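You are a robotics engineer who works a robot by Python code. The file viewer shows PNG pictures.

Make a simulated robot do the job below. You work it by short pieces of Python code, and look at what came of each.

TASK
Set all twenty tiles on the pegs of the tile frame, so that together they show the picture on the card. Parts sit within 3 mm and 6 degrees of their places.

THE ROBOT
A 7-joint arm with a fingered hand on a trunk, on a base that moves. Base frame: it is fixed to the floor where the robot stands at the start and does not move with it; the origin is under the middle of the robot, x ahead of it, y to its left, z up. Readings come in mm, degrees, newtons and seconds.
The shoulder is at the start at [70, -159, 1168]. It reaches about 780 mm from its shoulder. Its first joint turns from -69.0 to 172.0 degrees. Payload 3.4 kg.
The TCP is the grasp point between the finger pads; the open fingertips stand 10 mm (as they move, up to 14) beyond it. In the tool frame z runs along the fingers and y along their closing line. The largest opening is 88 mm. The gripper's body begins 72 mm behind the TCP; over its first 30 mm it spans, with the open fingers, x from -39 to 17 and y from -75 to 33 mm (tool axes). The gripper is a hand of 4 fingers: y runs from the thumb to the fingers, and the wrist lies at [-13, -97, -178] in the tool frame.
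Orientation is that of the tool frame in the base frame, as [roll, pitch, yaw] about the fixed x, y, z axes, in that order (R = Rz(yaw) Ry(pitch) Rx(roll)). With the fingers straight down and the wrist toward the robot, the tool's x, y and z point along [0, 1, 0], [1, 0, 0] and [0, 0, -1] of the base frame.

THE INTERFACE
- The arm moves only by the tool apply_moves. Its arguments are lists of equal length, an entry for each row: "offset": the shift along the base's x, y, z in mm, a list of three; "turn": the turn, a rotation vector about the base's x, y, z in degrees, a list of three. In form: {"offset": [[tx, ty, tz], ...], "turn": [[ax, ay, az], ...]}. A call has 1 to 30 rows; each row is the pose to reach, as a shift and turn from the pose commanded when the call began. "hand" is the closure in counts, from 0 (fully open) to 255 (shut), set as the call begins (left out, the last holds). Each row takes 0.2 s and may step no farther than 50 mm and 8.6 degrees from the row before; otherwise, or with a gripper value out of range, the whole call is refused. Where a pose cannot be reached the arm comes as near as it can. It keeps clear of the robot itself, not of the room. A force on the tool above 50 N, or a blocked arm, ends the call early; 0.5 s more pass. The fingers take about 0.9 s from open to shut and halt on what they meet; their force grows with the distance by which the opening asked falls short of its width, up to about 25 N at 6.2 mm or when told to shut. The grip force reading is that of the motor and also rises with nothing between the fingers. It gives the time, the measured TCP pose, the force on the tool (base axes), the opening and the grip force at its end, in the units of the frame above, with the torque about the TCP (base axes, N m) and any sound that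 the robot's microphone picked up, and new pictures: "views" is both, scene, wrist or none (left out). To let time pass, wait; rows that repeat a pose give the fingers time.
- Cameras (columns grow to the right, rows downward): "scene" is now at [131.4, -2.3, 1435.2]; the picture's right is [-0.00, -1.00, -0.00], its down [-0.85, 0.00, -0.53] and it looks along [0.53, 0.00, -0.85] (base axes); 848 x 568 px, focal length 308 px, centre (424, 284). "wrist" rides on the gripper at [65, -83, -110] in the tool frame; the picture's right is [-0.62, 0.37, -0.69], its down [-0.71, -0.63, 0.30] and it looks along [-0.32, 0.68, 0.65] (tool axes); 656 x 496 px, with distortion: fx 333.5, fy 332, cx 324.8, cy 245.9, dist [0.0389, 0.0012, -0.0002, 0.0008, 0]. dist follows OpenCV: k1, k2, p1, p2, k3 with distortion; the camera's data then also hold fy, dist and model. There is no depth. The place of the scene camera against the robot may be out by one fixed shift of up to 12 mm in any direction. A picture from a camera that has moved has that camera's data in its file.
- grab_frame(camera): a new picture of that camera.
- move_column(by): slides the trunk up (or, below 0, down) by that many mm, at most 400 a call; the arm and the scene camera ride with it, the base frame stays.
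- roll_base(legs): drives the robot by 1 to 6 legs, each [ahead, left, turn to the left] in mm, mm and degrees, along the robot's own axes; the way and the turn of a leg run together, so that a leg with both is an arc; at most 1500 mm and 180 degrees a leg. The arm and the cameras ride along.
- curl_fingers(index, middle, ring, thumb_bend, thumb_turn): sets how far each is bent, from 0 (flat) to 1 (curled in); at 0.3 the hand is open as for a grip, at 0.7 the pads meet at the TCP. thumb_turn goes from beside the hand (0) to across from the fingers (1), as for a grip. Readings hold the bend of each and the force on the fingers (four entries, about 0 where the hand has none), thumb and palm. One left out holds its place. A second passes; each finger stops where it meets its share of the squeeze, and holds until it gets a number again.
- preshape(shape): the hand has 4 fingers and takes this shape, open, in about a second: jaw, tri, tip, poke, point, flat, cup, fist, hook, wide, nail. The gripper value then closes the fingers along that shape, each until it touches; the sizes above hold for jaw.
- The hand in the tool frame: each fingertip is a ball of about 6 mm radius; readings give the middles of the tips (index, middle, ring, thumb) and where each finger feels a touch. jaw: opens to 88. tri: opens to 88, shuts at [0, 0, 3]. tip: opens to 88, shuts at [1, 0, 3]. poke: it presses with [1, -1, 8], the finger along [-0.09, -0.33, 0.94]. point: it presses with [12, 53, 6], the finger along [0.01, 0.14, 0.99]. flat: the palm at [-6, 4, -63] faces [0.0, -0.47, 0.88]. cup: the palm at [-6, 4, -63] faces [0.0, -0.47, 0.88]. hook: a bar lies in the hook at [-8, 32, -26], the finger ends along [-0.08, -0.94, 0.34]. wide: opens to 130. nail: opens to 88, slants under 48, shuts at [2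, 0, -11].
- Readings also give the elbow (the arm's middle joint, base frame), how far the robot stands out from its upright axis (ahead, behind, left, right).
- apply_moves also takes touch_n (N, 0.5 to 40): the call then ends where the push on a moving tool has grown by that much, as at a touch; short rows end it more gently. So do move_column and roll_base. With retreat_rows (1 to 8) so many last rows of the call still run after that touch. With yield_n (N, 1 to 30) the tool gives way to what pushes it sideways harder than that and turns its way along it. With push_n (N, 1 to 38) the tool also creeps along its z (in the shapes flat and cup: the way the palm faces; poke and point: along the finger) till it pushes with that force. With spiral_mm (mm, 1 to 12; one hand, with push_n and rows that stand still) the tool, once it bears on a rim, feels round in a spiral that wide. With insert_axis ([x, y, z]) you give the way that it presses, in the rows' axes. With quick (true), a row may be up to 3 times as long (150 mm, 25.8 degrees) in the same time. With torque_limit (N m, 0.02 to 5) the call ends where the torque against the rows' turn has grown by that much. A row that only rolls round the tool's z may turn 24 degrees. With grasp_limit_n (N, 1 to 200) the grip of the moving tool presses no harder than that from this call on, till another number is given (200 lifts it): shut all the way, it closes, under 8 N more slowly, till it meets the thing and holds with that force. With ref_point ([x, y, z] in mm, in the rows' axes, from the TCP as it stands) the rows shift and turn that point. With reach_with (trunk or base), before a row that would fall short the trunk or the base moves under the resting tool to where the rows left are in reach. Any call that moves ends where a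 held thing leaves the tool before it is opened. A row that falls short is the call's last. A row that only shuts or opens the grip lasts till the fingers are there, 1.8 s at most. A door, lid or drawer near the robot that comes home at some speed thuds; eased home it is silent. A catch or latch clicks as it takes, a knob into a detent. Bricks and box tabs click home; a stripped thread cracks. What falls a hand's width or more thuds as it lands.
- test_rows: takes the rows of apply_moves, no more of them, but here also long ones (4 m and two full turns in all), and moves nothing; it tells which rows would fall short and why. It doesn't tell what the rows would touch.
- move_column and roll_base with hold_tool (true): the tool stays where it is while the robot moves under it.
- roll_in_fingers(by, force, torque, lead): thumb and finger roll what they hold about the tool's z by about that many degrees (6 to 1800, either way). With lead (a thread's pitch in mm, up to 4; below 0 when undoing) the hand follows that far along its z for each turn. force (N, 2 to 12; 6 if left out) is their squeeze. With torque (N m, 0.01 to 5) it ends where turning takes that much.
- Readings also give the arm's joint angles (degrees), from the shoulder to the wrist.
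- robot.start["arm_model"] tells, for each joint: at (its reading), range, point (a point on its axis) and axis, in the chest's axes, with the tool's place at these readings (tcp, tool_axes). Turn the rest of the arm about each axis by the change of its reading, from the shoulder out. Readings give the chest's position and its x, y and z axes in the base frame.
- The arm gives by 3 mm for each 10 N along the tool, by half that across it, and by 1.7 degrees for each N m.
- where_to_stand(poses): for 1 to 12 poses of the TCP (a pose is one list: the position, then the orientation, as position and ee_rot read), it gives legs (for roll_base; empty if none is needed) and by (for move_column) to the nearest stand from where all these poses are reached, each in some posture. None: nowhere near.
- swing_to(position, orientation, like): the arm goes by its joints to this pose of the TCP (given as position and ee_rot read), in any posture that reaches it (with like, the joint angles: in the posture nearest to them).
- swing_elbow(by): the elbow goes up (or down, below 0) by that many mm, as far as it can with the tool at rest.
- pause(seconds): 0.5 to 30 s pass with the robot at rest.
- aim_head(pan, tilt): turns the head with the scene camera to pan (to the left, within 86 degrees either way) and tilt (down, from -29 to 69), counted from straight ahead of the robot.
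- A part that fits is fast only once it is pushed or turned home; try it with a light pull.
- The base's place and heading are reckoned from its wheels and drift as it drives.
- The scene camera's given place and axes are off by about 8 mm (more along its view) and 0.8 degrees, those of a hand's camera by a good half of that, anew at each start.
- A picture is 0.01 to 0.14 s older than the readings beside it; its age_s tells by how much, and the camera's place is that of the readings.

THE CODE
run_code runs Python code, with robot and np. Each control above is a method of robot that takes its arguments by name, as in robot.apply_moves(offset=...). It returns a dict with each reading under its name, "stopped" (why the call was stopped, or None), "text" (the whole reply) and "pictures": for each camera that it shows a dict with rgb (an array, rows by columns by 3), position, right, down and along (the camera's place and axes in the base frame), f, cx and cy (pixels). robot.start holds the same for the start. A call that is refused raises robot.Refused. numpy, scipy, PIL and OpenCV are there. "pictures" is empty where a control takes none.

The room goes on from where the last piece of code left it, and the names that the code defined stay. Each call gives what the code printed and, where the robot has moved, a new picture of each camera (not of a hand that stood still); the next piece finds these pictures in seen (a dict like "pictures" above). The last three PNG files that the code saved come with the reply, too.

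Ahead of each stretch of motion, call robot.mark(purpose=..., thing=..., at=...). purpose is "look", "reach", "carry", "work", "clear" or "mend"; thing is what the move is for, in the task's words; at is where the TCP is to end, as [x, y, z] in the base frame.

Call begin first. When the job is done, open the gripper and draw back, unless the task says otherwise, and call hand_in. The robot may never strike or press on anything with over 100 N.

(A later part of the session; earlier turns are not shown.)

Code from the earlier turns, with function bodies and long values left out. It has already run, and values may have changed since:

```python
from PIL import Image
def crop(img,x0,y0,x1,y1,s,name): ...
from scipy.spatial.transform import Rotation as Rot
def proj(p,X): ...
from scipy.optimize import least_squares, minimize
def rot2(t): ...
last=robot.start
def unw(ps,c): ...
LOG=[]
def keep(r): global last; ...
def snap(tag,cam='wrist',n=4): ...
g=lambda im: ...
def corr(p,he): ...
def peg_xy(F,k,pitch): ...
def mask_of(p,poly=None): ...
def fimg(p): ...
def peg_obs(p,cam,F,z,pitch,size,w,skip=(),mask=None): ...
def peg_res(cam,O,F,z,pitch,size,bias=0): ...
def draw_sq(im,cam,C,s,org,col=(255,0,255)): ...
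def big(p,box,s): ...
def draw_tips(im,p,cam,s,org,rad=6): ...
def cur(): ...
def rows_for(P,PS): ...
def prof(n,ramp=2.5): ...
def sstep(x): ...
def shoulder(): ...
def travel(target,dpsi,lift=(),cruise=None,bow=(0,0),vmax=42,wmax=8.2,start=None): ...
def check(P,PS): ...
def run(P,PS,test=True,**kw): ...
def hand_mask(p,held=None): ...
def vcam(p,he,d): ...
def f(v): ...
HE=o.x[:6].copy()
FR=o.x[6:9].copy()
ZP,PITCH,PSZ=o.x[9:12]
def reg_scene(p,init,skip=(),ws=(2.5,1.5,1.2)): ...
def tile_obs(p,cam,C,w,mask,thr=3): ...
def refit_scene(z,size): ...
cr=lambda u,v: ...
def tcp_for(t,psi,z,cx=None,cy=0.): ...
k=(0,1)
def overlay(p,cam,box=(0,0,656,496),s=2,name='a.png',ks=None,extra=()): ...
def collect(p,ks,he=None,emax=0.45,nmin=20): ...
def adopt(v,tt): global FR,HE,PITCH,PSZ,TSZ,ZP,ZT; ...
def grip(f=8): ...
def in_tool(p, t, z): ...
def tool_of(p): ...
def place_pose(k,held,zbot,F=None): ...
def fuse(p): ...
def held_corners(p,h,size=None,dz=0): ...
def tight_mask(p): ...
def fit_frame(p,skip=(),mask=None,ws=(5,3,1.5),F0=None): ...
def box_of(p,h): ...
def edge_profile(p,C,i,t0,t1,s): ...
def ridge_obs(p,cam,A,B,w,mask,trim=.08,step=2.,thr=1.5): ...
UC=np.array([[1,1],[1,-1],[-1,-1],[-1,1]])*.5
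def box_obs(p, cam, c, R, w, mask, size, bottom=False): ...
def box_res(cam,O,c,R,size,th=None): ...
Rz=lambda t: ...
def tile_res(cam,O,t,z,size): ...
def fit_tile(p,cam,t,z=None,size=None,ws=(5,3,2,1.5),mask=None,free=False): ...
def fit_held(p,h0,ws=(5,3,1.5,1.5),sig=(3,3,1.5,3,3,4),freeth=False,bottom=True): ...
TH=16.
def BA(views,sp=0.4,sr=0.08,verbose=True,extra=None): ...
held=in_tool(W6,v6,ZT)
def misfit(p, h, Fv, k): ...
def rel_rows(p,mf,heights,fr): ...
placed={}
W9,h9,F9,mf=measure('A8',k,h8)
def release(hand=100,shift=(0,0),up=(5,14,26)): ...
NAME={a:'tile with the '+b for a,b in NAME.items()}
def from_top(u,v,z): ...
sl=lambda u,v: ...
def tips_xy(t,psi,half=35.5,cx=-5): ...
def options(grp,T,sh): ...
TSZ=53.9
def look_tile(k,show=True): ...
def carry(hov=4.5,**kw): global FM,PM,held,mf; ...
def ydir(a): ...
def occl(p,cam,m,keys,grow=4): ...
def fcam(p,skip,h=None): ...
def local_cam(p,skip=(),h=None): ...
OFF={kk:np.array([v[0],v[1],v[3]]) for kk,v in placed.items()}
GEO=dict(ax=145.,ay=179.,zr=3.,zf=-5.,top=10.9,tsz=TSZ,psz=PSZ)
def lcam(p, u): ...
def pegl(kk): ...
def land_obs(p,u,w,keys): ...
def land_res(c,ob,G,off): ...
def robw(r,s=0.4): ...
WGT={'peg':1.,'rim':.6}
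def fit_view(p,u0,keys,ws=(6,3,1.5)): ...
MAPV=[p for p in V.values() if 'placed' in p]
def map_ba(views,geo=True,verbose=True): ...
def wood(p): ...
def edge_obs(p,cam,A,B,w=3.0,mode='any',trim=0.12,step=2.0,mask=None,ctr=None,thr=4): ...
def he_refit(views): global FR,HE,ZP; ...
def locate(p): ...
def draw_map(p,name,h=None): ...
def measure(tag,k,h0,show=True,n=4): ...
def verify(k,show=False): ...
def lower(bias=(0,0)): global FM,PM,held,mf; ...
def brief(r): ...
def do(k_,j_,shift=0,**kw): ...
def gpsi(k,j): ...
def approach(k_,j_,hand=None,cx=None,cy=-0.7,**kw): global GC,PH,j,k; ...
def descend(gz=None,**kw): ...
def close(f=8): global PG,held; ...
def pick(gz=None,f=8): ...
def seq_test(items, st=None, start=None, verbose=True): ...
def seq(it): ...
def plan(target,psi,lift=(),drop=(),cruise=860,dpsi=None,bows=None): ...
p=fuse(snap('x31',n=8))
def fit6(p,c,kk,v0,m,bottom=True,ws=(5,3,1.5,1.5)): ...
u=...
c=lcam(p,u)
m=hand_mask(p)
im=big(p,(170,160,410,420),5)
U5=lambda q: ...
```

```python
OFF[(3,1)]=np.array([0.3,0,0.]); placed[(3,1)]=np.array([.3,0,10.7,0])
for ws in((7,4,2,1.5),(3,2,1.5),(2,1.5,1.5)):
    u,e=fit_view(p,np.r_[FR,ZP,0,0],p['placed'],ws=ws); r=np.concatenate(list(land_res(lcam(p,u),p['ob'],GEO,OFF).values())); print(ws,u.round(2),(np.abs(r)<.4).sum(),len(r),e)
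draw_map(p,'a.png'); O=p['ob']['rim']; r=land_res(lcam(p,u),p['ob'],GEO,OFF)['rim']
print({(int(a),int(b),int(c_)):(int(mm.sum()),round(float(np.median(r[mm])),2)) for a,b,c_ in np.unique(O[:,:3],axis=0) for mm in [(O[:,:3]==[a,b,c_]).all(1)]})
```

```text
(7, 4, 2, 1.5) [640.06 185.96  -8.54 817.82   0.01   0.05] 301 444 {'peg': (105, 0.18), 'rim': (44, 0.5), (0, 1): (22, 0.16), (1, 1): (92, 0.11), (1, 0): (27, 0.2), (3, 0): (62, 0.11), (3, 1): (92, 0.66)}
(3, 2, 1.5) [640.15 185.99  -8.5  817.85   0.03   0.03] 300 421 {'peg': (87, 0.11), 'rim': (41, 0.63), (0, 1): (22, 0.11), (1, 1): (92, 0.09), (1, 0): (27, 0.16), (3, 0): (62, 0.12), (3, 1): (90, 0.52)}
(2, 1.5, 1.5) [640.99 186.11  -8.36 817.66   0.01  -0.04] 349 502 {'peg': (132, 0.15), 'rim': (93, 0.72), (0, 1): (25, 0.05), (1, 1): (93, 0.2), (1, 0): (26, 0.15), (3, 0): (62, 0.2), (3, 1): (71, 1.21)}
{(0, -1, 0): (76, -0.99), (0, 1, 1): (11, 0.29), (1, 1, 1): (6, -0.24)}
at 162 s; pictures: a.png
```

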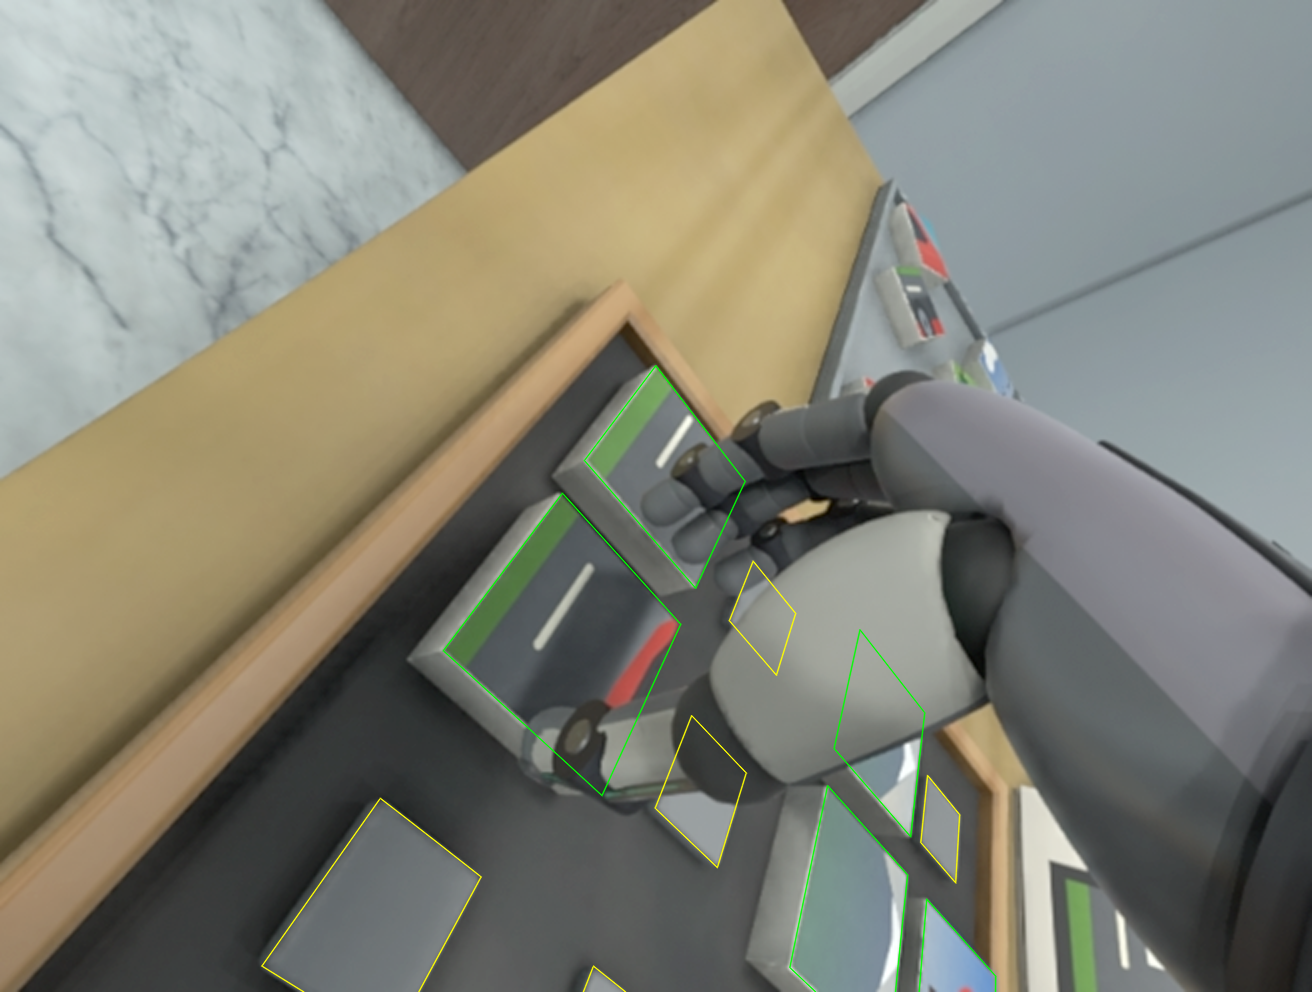

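```python
GEO['rb']=1.5
def land_res(c,ob,G,off):
    out={}
    if len(ob['peg']): out['peg']=peg_res(c,ob['peg'],np.zeros(3),0,68.,G['psz'])
    O=ob['rim']
    if len(O):
        sg=O[:,1]; a=np.where(O[:,0]==0,G['ax'],G['ay'])*sg; s=(np.where(O[:,0]==0,c['position'][0],c['position'][1])-a)*sg; H=c['position'][2]-G['zr']; L=np.hypot(s,H); ins=O[:,2]>0
        a=np.where(ins,a,a+sg*(G['rb']*(1-H/L)+G.get('rd',0))); z=np.where(ins,G['zf'],G['zr']-G['rb']*(1-s/L))
        out['rim']=((proj(c,np.c_[np.where(O[:,0]==0,a,O[:,3]),np.where(O[:,0]==0,O[:,3],a),z])-O[:,4:6])*O[:,6:8]).sum(1)
    for kk,O in ob['tile'].items():
        d=off.get(kk,np.zeros(3)); out[kk]=box_res(c,O,np.r_[pegl(kk)+d[:2],G['top']],Rz(d[2]),G['tsz'])
    return out
def fit_view(p,u0,keys,ws=(6,3,1.5),ignore=()):
    u=np.array(u0,float)
    for w in ws:
        ob=land_obs(p,u,w,keys); s=max(.4,w/4)
        for kk in ignore: ob['tile'].pop(kk,None)
        o=least_squares(lambda x:np.concatenate([robw(r,s)*WGT.get(a,1.) for a,r in land_res(lcam(p,x),ob,GEO,OFF).items()]+[x[4:]/0.1*.8,(x[:4]-u0[:4])*[.15,.15,1,.4]]),u); u=o.x
    p['u']=u; p['ob']=ob; return u,{a:(len(r),round(float(np.median(np.abs(r))),2)) for a,r in land_res(lcam(p,u),ob,GEO,OFF).items()}
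def locate(p,ignore=()):
    best=None
    for d,ws in [((0,0),(2,1.5,1.5)),((0,0),(5,3,1.5,1.5))]+[(d,(2.5,1.5,1.5)) for d in((1.5,0),(-1.5,0),(0,1.5),(0,-1.5))]+[(d,(6,3,1.5,1.5)) for d in((4,0),(-4,0),(0,4),(0,-4))]:
        u,e=fit_view(p,np.r_[FR[:2]+d,FR[2],ZP,0,0],p['placed'],ws=ws,ignore=ignore); R=land_res(lcam(p,u),p['ob'],GEO,OFF)
        sc_=sum(np.exp(-(r/.35)**2).sum()*WGT.get(a,1) for a,r in R.items()); r=np.concatenate(list(R.values()))
        if best is None or sc_>best[0]: best=(sc_,u,e,p['ob'],(np.abs(r)<.4).sum(),len(r))
    p['u'],p['ob']=best[1],best[3]; print('frame',best[1].round(2),'inliers %d/%d'%best[4:],{a:b for a,b in best[2].items() if b[1]>.25 or a in('peg','rim')}); return best[1]
def seat_fit(p,kk,d0,m=None):
    c=lcam(p,p['u']); m=hand_mask(p) if m is None else m; best=None; v0=np.r_[d0[:2],GEO['top'],d0[2]]
    for dv,ws in [((0,0,0),(1.5,1.2,1.2)),((0,0,0),(5,3,1.5,1.2)),((0,0,4),(3,1.5,1.2))]+[(d,(1.5,1.2,1.2)) for d in((1,0,0),(-1,0,0),(0,1,0),(0,-1,0))]:
        v=v0+np.r_[dv,0]; o=None
        for w in ws:
            O=box_obs(p,c,np.r_[pegl(kk),0]+v[:3],Rz(v[3]),w,m,TSZ,True)
            if len(O)<15: o=None; break
            o=least_squares(lambda x:np.r_[box_res(c,O,np.r_[pegl(kk),0]+x[:3],Rz(x[3]),TSZ),(x-v0)*.1],v,loss='cauchy',f_scale=max(.3,w/4)); v=o.x
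        if o is None: continue
        r=o.fun[:-4]; s_=np.exp(-(r/.3)**2).sum()
        if best is None or s_>best[0]: best=(s_,v,O,np.median(np.abs(r)))
    return best
def verify(k,show=False):
    p=fuse(snap('v%d%d'%k,n=4)); p['held']=None; OFF[k]=np.r_[rot2(-FR[2])@(-mf[0]),-mf[1]]; p['placed']=list(placed)+([k] if k not in placed else [])
    u=locate(p,ignore=[k]); s_,v,O,e=seat_fit(p,k,OFF[k]); c=lcam(p,u); O=O[O[:,0]<4]
    print('SEATED',k,'dx dy top turn',v.round(2),'e %.2f'%e,len(O))
    OFF[k]=least_squares(lambda x:box_res(c,O,np.r_[pegl(k)+x[:2],GEO['top']],Rz(x[2]),TSZ),v[[0,1,3]],loss='cauchy',f_scale=.35).x
    placed[k]=v; p['ob']['tile'][k]=O; MAPV.append(p)
    if show: draw_map(p,'v.png')
    assert np.abs(v[:2]).max()<2 and abs(v[2]-GEO['top'])<1.5 and e<.3,'check the seat'
MAPV.pop(); SUB=[q for q in MAPV if q['tag'][0] in 'Avs' or q['tag']=='m31']; GEO.update(zr=3.5,rd=0.)
for q in SUB: fit_view(q,q['u'],q['placed'],ws=(2,))
map_ba(SUB)
for q in SUB[-10:]: print(q['tag'],fit_view(q,q['u'],q['placed'],ws=(1.5,))[1].get('rim'),end=' ')
print(); verify((3,1)); print(seat_fit(MAPV[-1],(3,0),OFF[(3,0)])[1].round(2),OFF[(3,0)].round(2)); print(seq([((3,3),1)]),seq([((3,3),0)]))
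```

```text
{'ax': 145.53, 'ay': 179.7, 'zr': 3.45, 'zf': -5.71, 'top': 10.65, 'tsz': 54.01, 'psz': 29.64, 'rb': 2.28, 'rd': -0.49}
{(0, 1): [0.58, -0.27, -0.02], (1, 2): [0.16, -0.28, 0.11], (1, 1): [0.57, 0.59, 0.03], (1, 0): [-0.21, -0.19, -0.0], (1, 3): [0.42, -0.46, -0.02], (3, 0): [-0.39, 0.06, 0.05], (0, 3): [-0.31, -0.45, 0.06], (0, 4): [-0.32, -1.03, -0.07], (3, 1): [0.3, 0.0, 0.0]}
s13 (48, 0.13) v13 (46, 0.11) s30 (112, 0.14) v30 (115, 0.15) s03 (51, 0.1) v03 (52, 0.16) s04 (93, 0.21) v04 (89, 0.15) m31 (93, 0.49) s31 (85, 0.54) 
frame [640.99 186.11  -8.39 817.76   0.01  -0.06] inliers 365/433 {'peg': (132, 0.09), 'rim': (94, 0.46)}
SEATED (3, 1) dx dy top turn [-0.26 -0.2  10.4   0.05] e 0.11 95
[-0.34  0.7  10.26  0.06] [-0.39  0.06  0.05]
ok ok
at 162 s; pictures: scene, wrist
```

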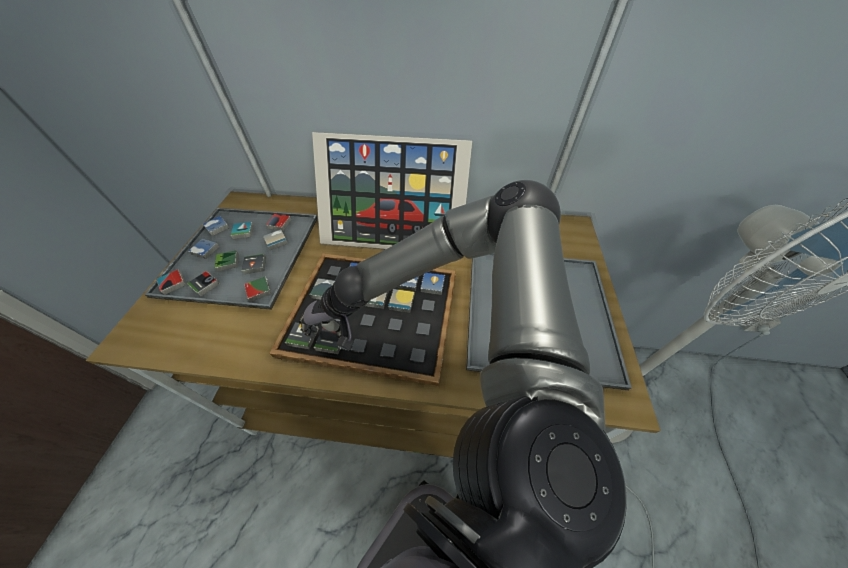

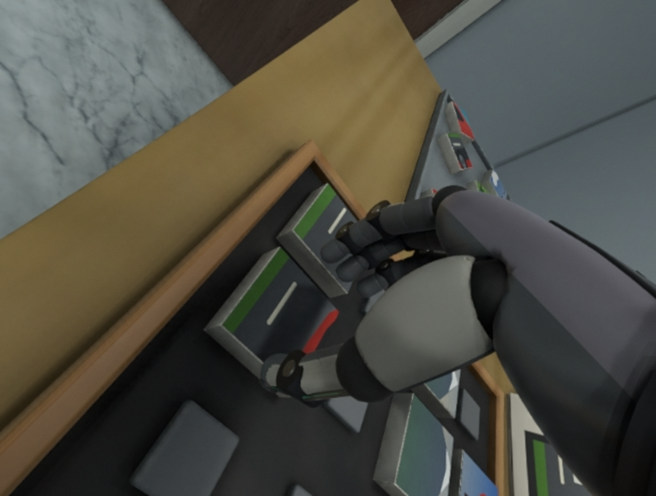

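```python
OFF[(3,0)]=np.array([-0.36,0.65,0.05]); WGT['rim']=.3
do((3,3),1); print(last['elbow'])
```

```text
path rows 14 bow 0 wrist 360-473 turn 64
 t 166 [562.7, -212.4, 846.5] [179.7, 0.0, -123.6] F [-0.6, 0.0, 0.1] w 61.6 q [108, 126, 59, 81, -72, -100, -135] 
tile (3, 3) [ 565.8 -209.    56.5] moved [2.  0.3 0. ] [7, 15, 42, 38] e 0.06
 t 167 [562.4, -211.0, 821.6] [-179.7, -0.2, -123.6] F [-0.7, 0.3, 1.0] w 61.6 q [113, 125, 53, 78, -74, -97, -137] 
 t 169 [561.2, -210.3, 819.8] [-179.7, -0.2, -123.6] F [0.0, -0.2, 0.5] w 49.0 q [113, 125, 53, 78, -74, -96, -137] 
  tips [[4.9, 27.8, 2.9], [-10.4, 28.6, 2.3], [-23.5, 26.7, -0.2], [1.1, -34.9, 3.5]] forces [4.5, 1.7, 1.3, 0.1, 7.6, 0.1] touch [[4.6, 23.0, 2.3], [-9.2, 23.5, 3.4], [-22.7, 23.8, 0.1], [0.4, -30.4, 3.3]]
in hand [-4.43 -3.37 -2.59] [ 0.6 -1.3  0.   0.  -0.   1.5] e 0.05 {1: 15, 2: 34, 3: 23}
path rows 16 bow 0 wrist 319-479 turn -63
 t 172 [526.2, 136.5, 837.2] [179.9, 0.0, 173.2] F [0.6, 0.1, -0.9] w 50.2 q [123, 102, 28, 123, -112, -32, -2] 
  forces [4.1, 1.7, 1.5, 0.0, 7.2, 0.1]
held [-4.96 -3.35 -2.15] moved [-0.5  0.   0.4 -0.1 -0.3 -0.4] e 0.09 {1: 14, 2: 40, 3: 21, 5: 19, 6: 46, 9: 6, 11: 6}
frame [641.28 185.6   -8.31 817.73   0.05   0.15] inliers 456/542 {'peg': (158, 0.22), 'rim': (111, 0.16)}
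off [0.05 1.49] turn -0.45 over peg 5.61 tilt [-0.5  0.4]
 t 175 [526.6, 138.7, 826.3] [-179.6, 0.0, 172.8] F [-2.1, -0.3, 2.4] w 50.3 q [123, 98, 24, 121, -114, -29, 3] STOP stopped in row 9: the force on the tool changed by as much a
  forces [3.9, 2.0, 0.7, 0.1, 7.6, 0.0] [[5.0, 24.4, 4.5], [-10.3, 22.7, 2.5], [-21.4, 22.4, 0.0], [0.0, -31.2, 3.3]]
held [-5.06 -3.11 -1.92] moved [-0.1  0.2  0.2  0.   0.   0. ] e 0.07 {1: 14, 2: 44, 3: 20, 5: 18, 6: 46, 9: 5, 11: 6}
frame [640.42 186.48  -8.34 817.71   0.04   0.07] inliers 381/514 {'peg': (147, 0.2), 'rim': (93, 0.6), (0, 3): (13, 0.31), (3, 1): (70, 0.26)}
off [-0.82 -0.64] turn -0.00 over peg -5.38 tilt [-0.1  0.3]
 t 176 [527.4, 137.9, 851.5] [-179.6, 0.0, 172.8] F [-0.2, 0.8, 0.4] w 53.9 q [123, 104, 31, 124, -111, -36, -2] 
  tips [[4.7, 28.7, 3.7], [-9.5, 28.2, 3.7], [-21.1, 29.2, -0.2], [0.2, -35.9, 3.2]]
frame [641.76 186.22  -8.24 817.81   0.02   0.05] inliers 477/552 {'peg': (153, 0.22), 'rim': (107, 0.15), (0, 1): (24, 0.28)}
Traceback (most recent call last):
  File "code58", line 3, in <module>
    do((3,3),1); print(last['elbow'])
    ~~^^^^^^^^^
  File "code44", line 4, in do
    approach(k_,j_,**kw); pick(); carry(); lower(); release(shift=ydir(shift)); verify(k)
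                                                                                ~~~~~~^^^
  File "code57", line 42, in verify
    u=locate(p,ignore=[k]); s_,v,O,e=seat_fit(p,k,OFF[k]); c=lcam(p,u); O=O[O[:,0]<4]
                            ^^^^^^^^
TypeError: cannot unpack non-iterable NoneType object
at 176 s; pictures: scene, wrist, h.png, a.png
```

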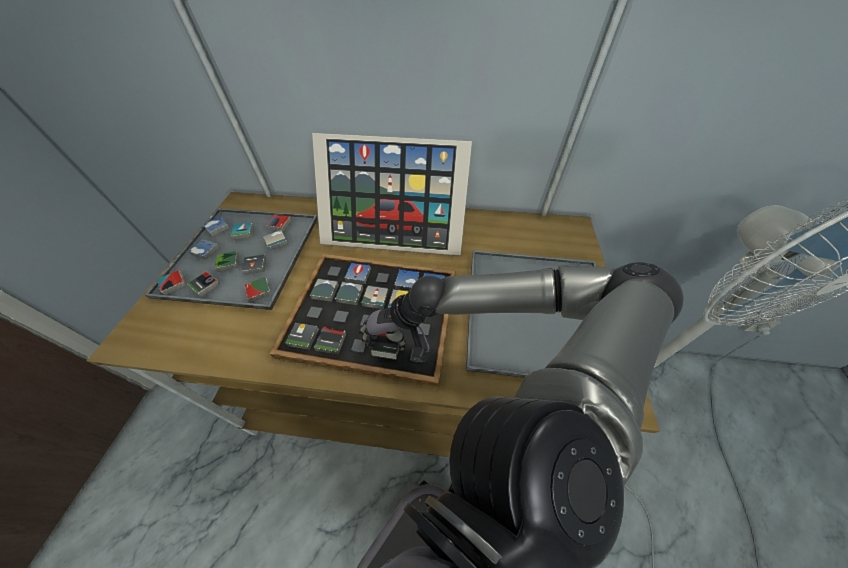

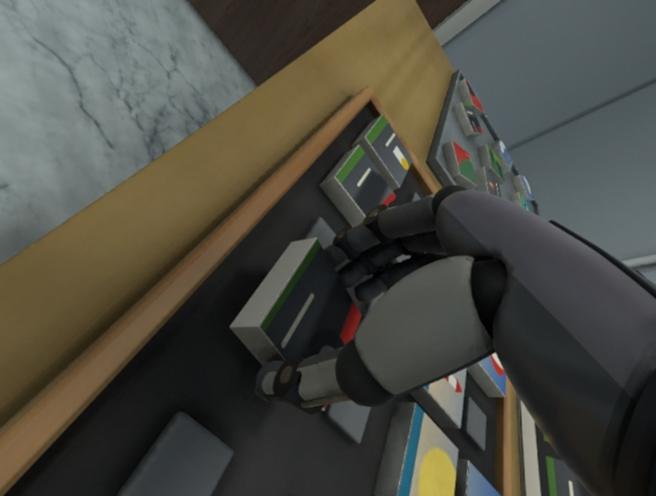

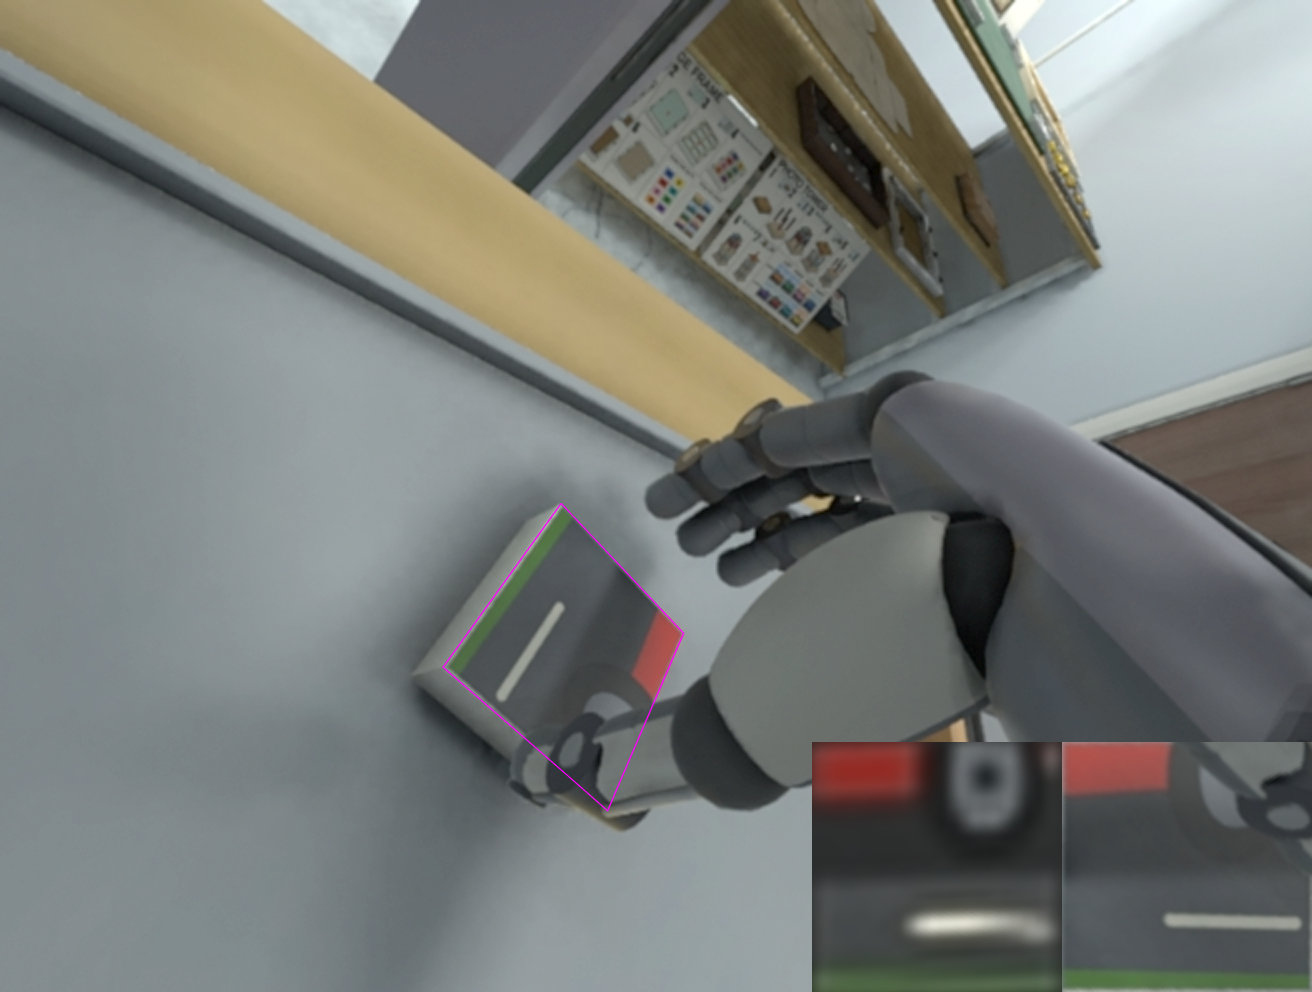

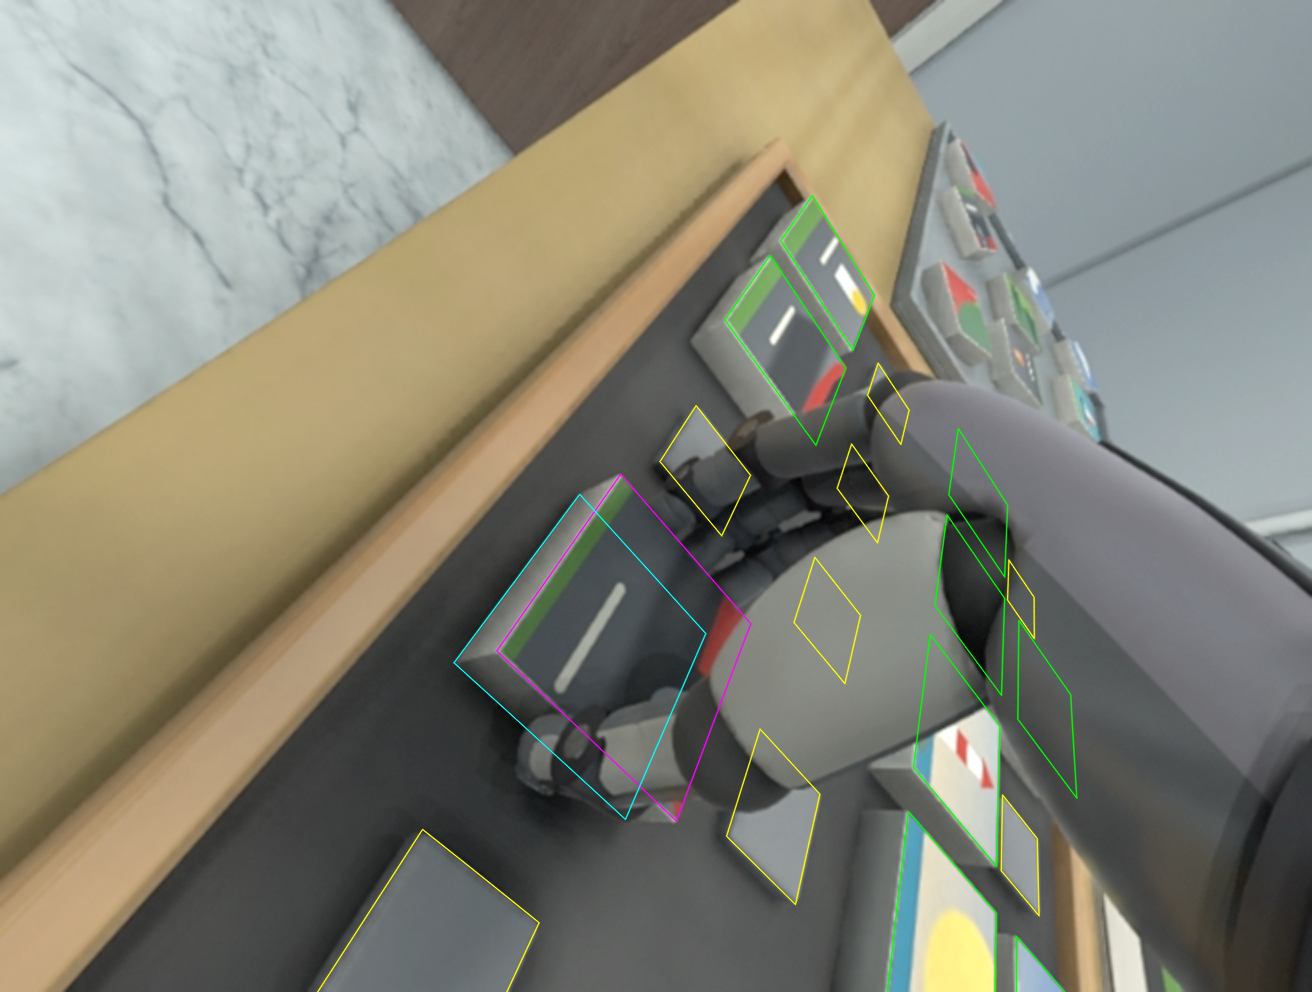

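```python
print(last['text']); print(LOG[-2]['fingertips'],LOG[-2]['bend'])
p=fuse(snap('x33',n=8)); crop(g(p['rgb']),200,210,410,430,6,'b.png')
for i,r in enumerate(LOG):
    if r.get('gripper_force',0)<1 and i>0 and LOG[i-1].get('gripper_force',0)>5:
        a=np.array(LOG[i-1]['fingertips'])[:,1]; b=np.array(r['fingertips'])[:,1]; print(LOG[i-1]['grip_width'],r['grip_width'],(b-a).round(1),a)
```

```text
time: 176.2
position: [527.4, 137.9, 851.5]
ee_rot: [-179.6, 0.0, 172.8]
contact_force: [-0.2, 0.8, 0.4]
wrist_torque: [0.01, 0.03, -0.02]
grip_width: 53.9
gripper_force: 0.1
shape: jaw
bend: [0.49, 0.49, 0.49, 0.43, 0.99]
finger forces: [0.3, 0.2, 0.1, 0.1, 0.4, 0.0]
fingertips: [[4.7, 28.7, 3.7], [-9.5, 28.2, 3.7], [-21.1, 29.2, -0.2], [0.2, -35.9, 3.2]]
touch: [-, -, -, [-0.3, -30.8, 3.6]]
joint angles: [122.6, 103.6, 31.4, 124.4, -110.9, -36.3, -1.7]
elbow: [458.9, -228.5, 1129.3]
joints allow a turn about the tool's z of: [70.0, -190.0]
trunk travel left (down, up): [-798.0, 42.0]
robot x, y, heading: [83.4, 0.3, 53.4]
stands out: [434.0, 258.0, 262.0, 505.0]
chest position: [87.6, -3.1, 1175.3]
chest axes: [[0.5933, 0.805, 0.0001], [-0.805, 0.5933, 0.0018], [0.0014, -0.0011, 1.0]]
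head pan, tilt: [-51.9, 51.9]
[[3.3, 27.0, 4.1], [-10.4, 28.6, 2.3], [-22.1, 28.4, -0.9], [-0.2, -34.2, 2.9]] [0.5, 0.5, 0.51, 0.45, 0.99]
48.7 53.7 [ 3.2  2.2  3.5 -0.3] [ 29.9  30.5  29.8 -32.3]
48.4 53.8 [ 1.5  0.7  3.4 -2.2] [ 30.3  31.1  29.6 -31.7]
49.3 54.5 [ 2.7  2.3  2.7 -1.9] [ 31.   30.3  30.4 -32.1]
47.9 53.5 [ 3.7  2.1  3.8 -3.2] [ 29.7  29.7  29.9 -31. ]
48.2 54.0 [ 2.8  3.8  4.2 -0.8] [ 29.2  28.4  28.7 -32.5]
47.9 53.2 [ 2.1  3.7  2.8 -2.2] [ 30.9  30.   30.3 -31.7]
48.5 52.7 [ 4.2  1.3  4.8 -1.2] [ 28.2  30.2  29.3 -32.8]
49.1 53.5 [ 2.3  2.   2.2 -1. ] [ 30.5  30.8  30.6 -32.7]
51.1 55.8 [3.2 3.  2.8 0.1] [ 29.7  30.   30.4 -32.4]
50.3 53.9 [ 1.7 -0.4  0.8 -1.7] [ 27.   28.6  28.4 -34.2]
at 176 s; pictures: b.png
```

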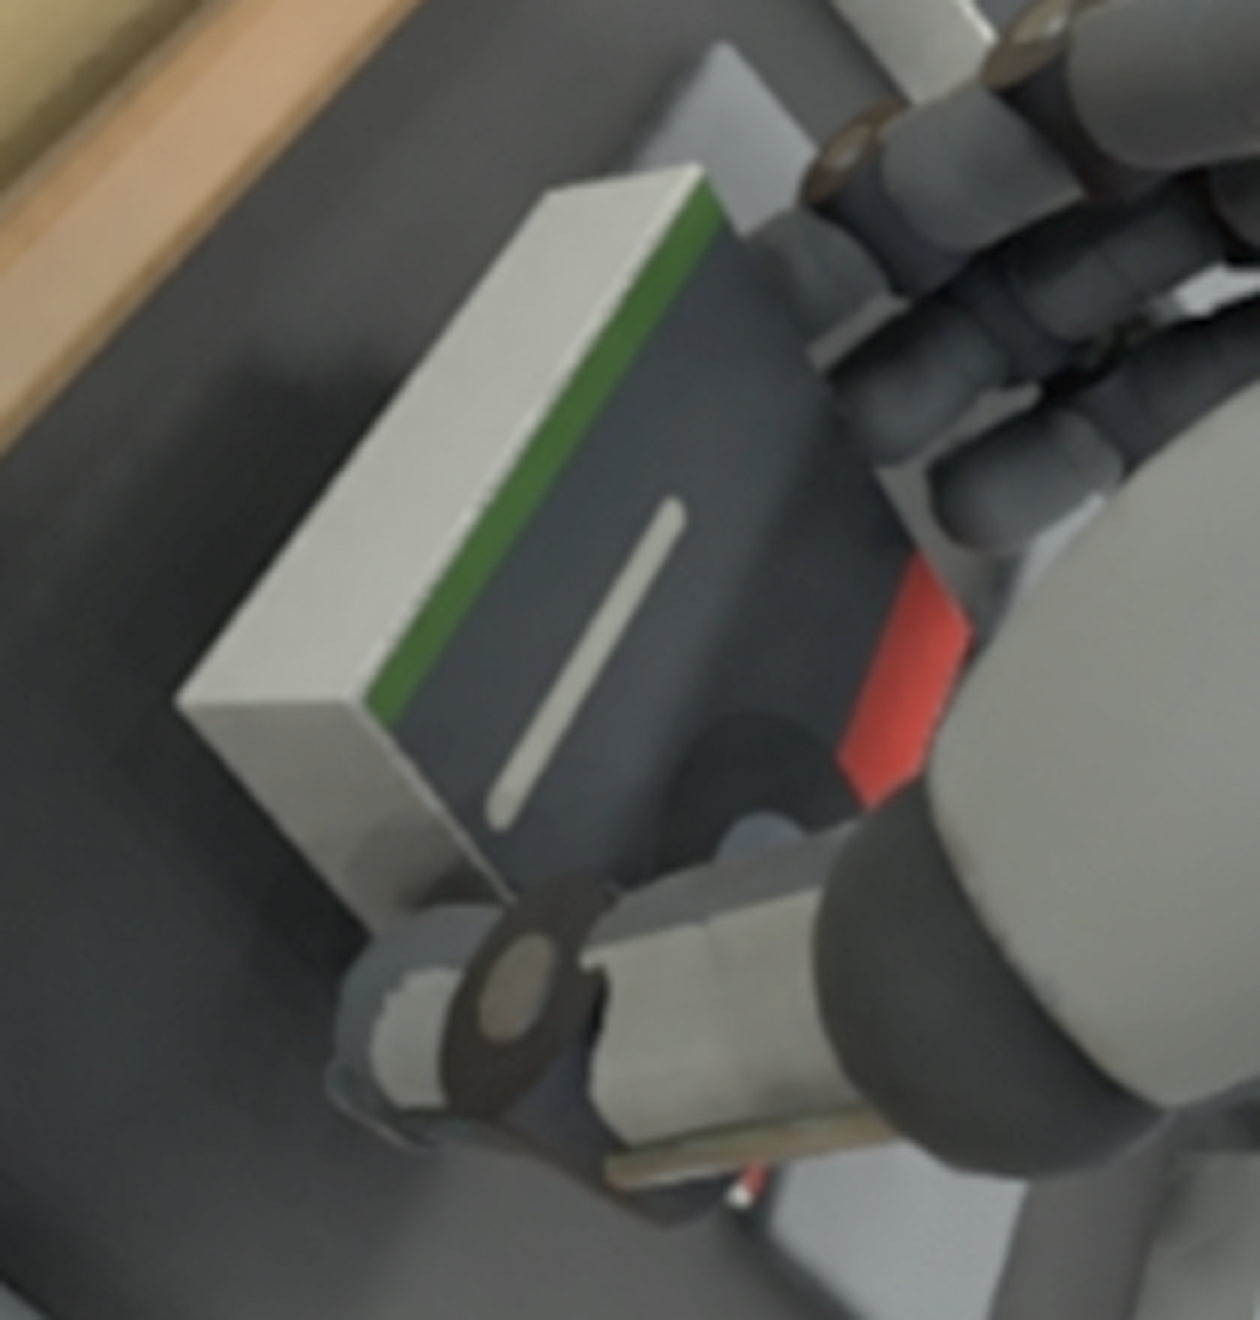

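```python
cam=corr(p,HE); U6=lambda q:(np.array(q,float)+.5)/6-.5+[200,210]
h_old=held; Lt=lambda h:held_corners(p,h)
# corners named in tool axes: (x, y, lower)
pts={(1,-1,0):(358,705),(1,1,0):(698,166),(-1,1,0):(972,628),(1,-1,1):(176,700),(1,1,1):(549,192),(-1,-1,0):(742,1202)}
L=np.array([[a*27,b*27,TH*d] for a,b,d in pts]); uv=U6(list(pts.values()))
o=least_squares(lambda x:(proj(cam,p['tcp']+(x[:3]+Rot.from_rotvec(np.radians(x[3:])).apply(L))@p['Rt'].T)-uv).ravel(),[-5,-3,0,0,20,0]); print(o.x.round(2),np.abs(o.fun).max().round(2))
Rx=Rot.from_rotvec(np.radians(o.x[3:])); 
for nm,t in(('index',[4.7,23.5,3.7]),('thumb',[0,-30.8,3.5])): print(nm,'on the tile now',Rx.inv().apply(t-o.x[:3]).round(1),'before',(np.array(t)-h_old[0]).round(1))
print('lowest corner over the peg tops',((p['tcp']+(o.x[:3]+Rx.apply([[-27,-27,16],[-27,27,16]]))@p['Rt'].T)[:,2]-ZP).round(1))
```

```text
[-6.43 -2.71  1.28  0.47 13.75  0.8 ] 0.93
index on the tile now [10.6 26.1  4.8] before [ 9.8 26.6  5.6]
thumb on the tile now [  5.3 -28.1   3.9] before [  5.1 -27.7   5.4]
lowest corner over the peg tops [11.6 10.6]
at 176 s; pictures: none, as the robot has not moved
```

```python
hl=(np.array([-5.55,-2.7,-0.8]),h_old[1]); p['held']=hl; p['placed']=list(placed); Fv=locate(p); mf=misfit(p,hl,Fv,k); print(mf[:4])
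robot.mark(purpose='mend',thing=NAME[k],at=(p['tcp']-[0,0,mf[2]+5.5]).round().tolist())
m2=(mf[0],mf[1],mf[2],np.zeros(3),mf[4]); hs=[15,11,8,5.5,3,1,-1,-2.7,-4.2,-5.4,-6.4]
r=keep(robot.apply_moves(**rel_rows(p,m2,hs,[.7]+[1]*10),touch_n=3)); brief(r); print(r['finger forces'],r.get('touch'))
PM,held,FM,mf=measure('s33b',k,hl)
```

```text
frame [641.76 186.22  -8.24 817.79   0.01   0.05] inliers 468/542 {'peg': (149, 0.21), 'rim': (107, 0.15), (0, 1): (20, 0.29)}
(array([-1.1768636 ,  0.04031446]), 0.10413065452016212, np.float64(19.31441765668501), array([ 0.00202121,  0.35961778, -0.        ]))
 t 179 [524.1, 138.7, 824.7] [-179.7, 0.0, 172.7] F [0.4, 1.2, 2.1] w 52.3 q [123, 99, 25, 122, -115, -29, 3] 
[1.5, 0.9, 1.0, 0.1, 2.1, 0.1] [[5.4, 22.4, 2.7], [-9.9, 22.5, 2.9], [-22.7, 22.8, 0.3], [0.0, -31.7, 3.0]]
held [-5.87 -4.02 -1.62] moved [-0.3 -1.3 -0.8 -0.   0.  -0. ] e 0.07 {1: 15, 2: 45, 3: 19, 5: 16, 6: 46, 9: 5, 11: 6}
frame [640.26 185.98  -8.36 816.71   0.08   0.12] inliers 383/509 {'peg': (140, 0.18), 'rim': (101, 0.54), (0, 3): (12, 0.32)}
off [0.21 0.08] turn -0.04 over peg -5.16 tilt [-0.1  0.3]
at 179 s; pictures: scene, wrist, a.png
```

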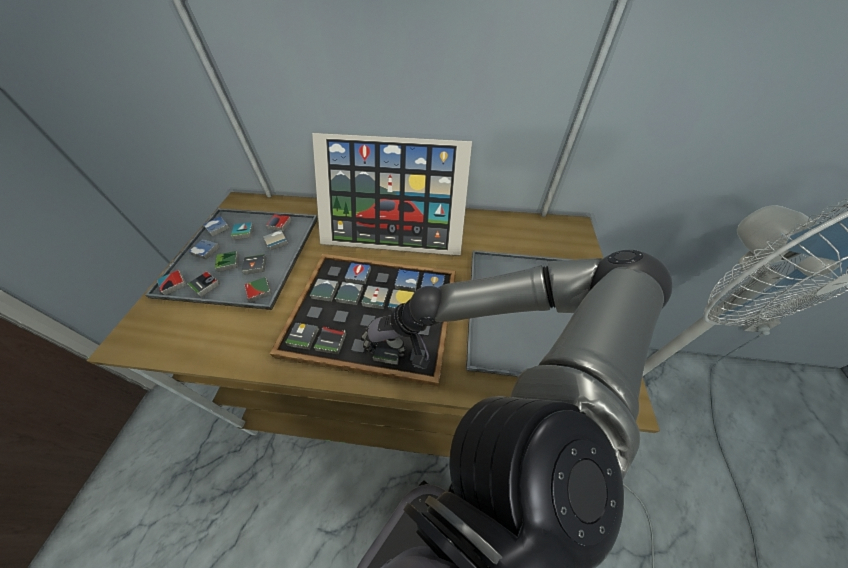

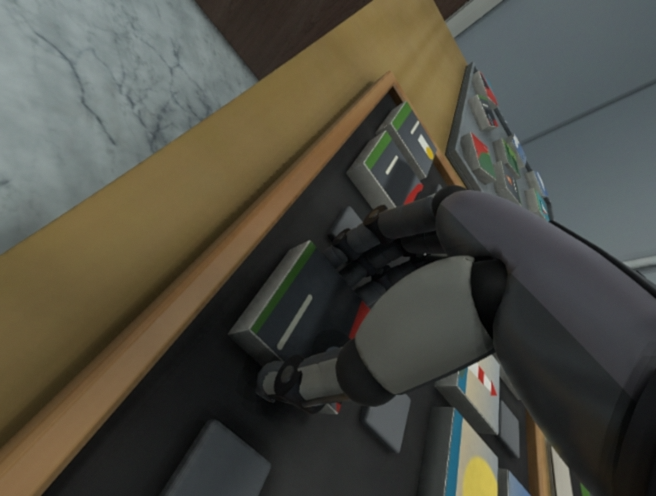

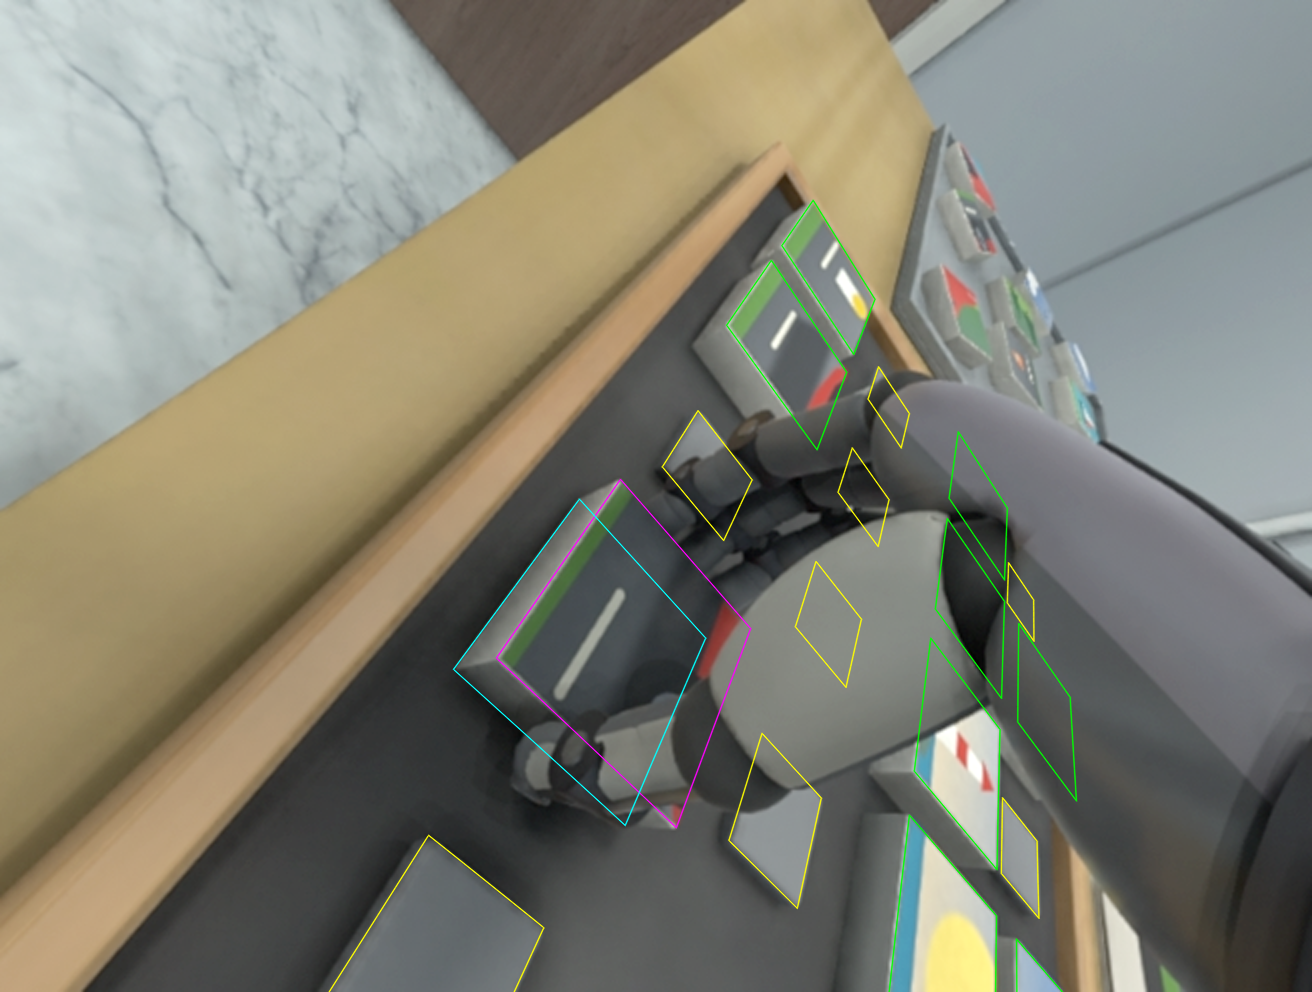

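```python
def release(hand=80,shift=(0,0),up=(5,14,26)):
    p0,R0,ps0=cur(); s=list(shift)
    robot.mark(purpose='clear',thing=NAME[k],at=(p0+[s[0],s[1],up[-1]]).round().tolist())
    r=keep(robot.apply_moves(offset=[s+[0]],turn=[[0,0,0]],hand=hand)); brief(r); print('  tips y',[t[1] for t in r['fingertips']],'forces',r['finger forces'],r.get('touch'))
    f=r['finger forces']; assert not(f[4]>0.25 and max(f[:3])>0.25),'still pinched'
    r=keep(robot.apply_moves(offset=[[0,0,u] for u in up],turn=[[0,0,0]]*len(up))); brief(r); return r
release(); verify(k)
Sx=snap('A_end','scene',6); crop(g(Sx['rgb']),130,180,470,390,4,'b.png')
```

```text
t 180 [524.5, 138.9, 825.9] [-179.7, -0.1, 172.7] F [0.4, 0.0, 0.8] w 61.1 q [123, 99, 24, 122, -115, -29, 3] 
  tips y [36.2, 35.8, 35.8, -37.2] forces [0.0, 0.0, 0.0, 0.1, 0.1, 0.0] None
 t 181 [524.9, 138.9, 851.8] [-179.7, 0.0, 172.7] F [0.1, 0.5, -0.1] w 61.1 q [122, 103, 31, 125, -112, -36, -1] 
frame [640.5  186.39  -8.35 817.24   0.01   0.02] inliers 451/560 {'peg': (163, 0.21), 'rim': (105, 0.37), (0, 3): (19, 0.32)}
SEATED (3, 3) dx dy top turn [-0.23  0.55 10.46 -0.25] e 0.10 83
at 181 s; pictures: scene, wrist, b.png
```

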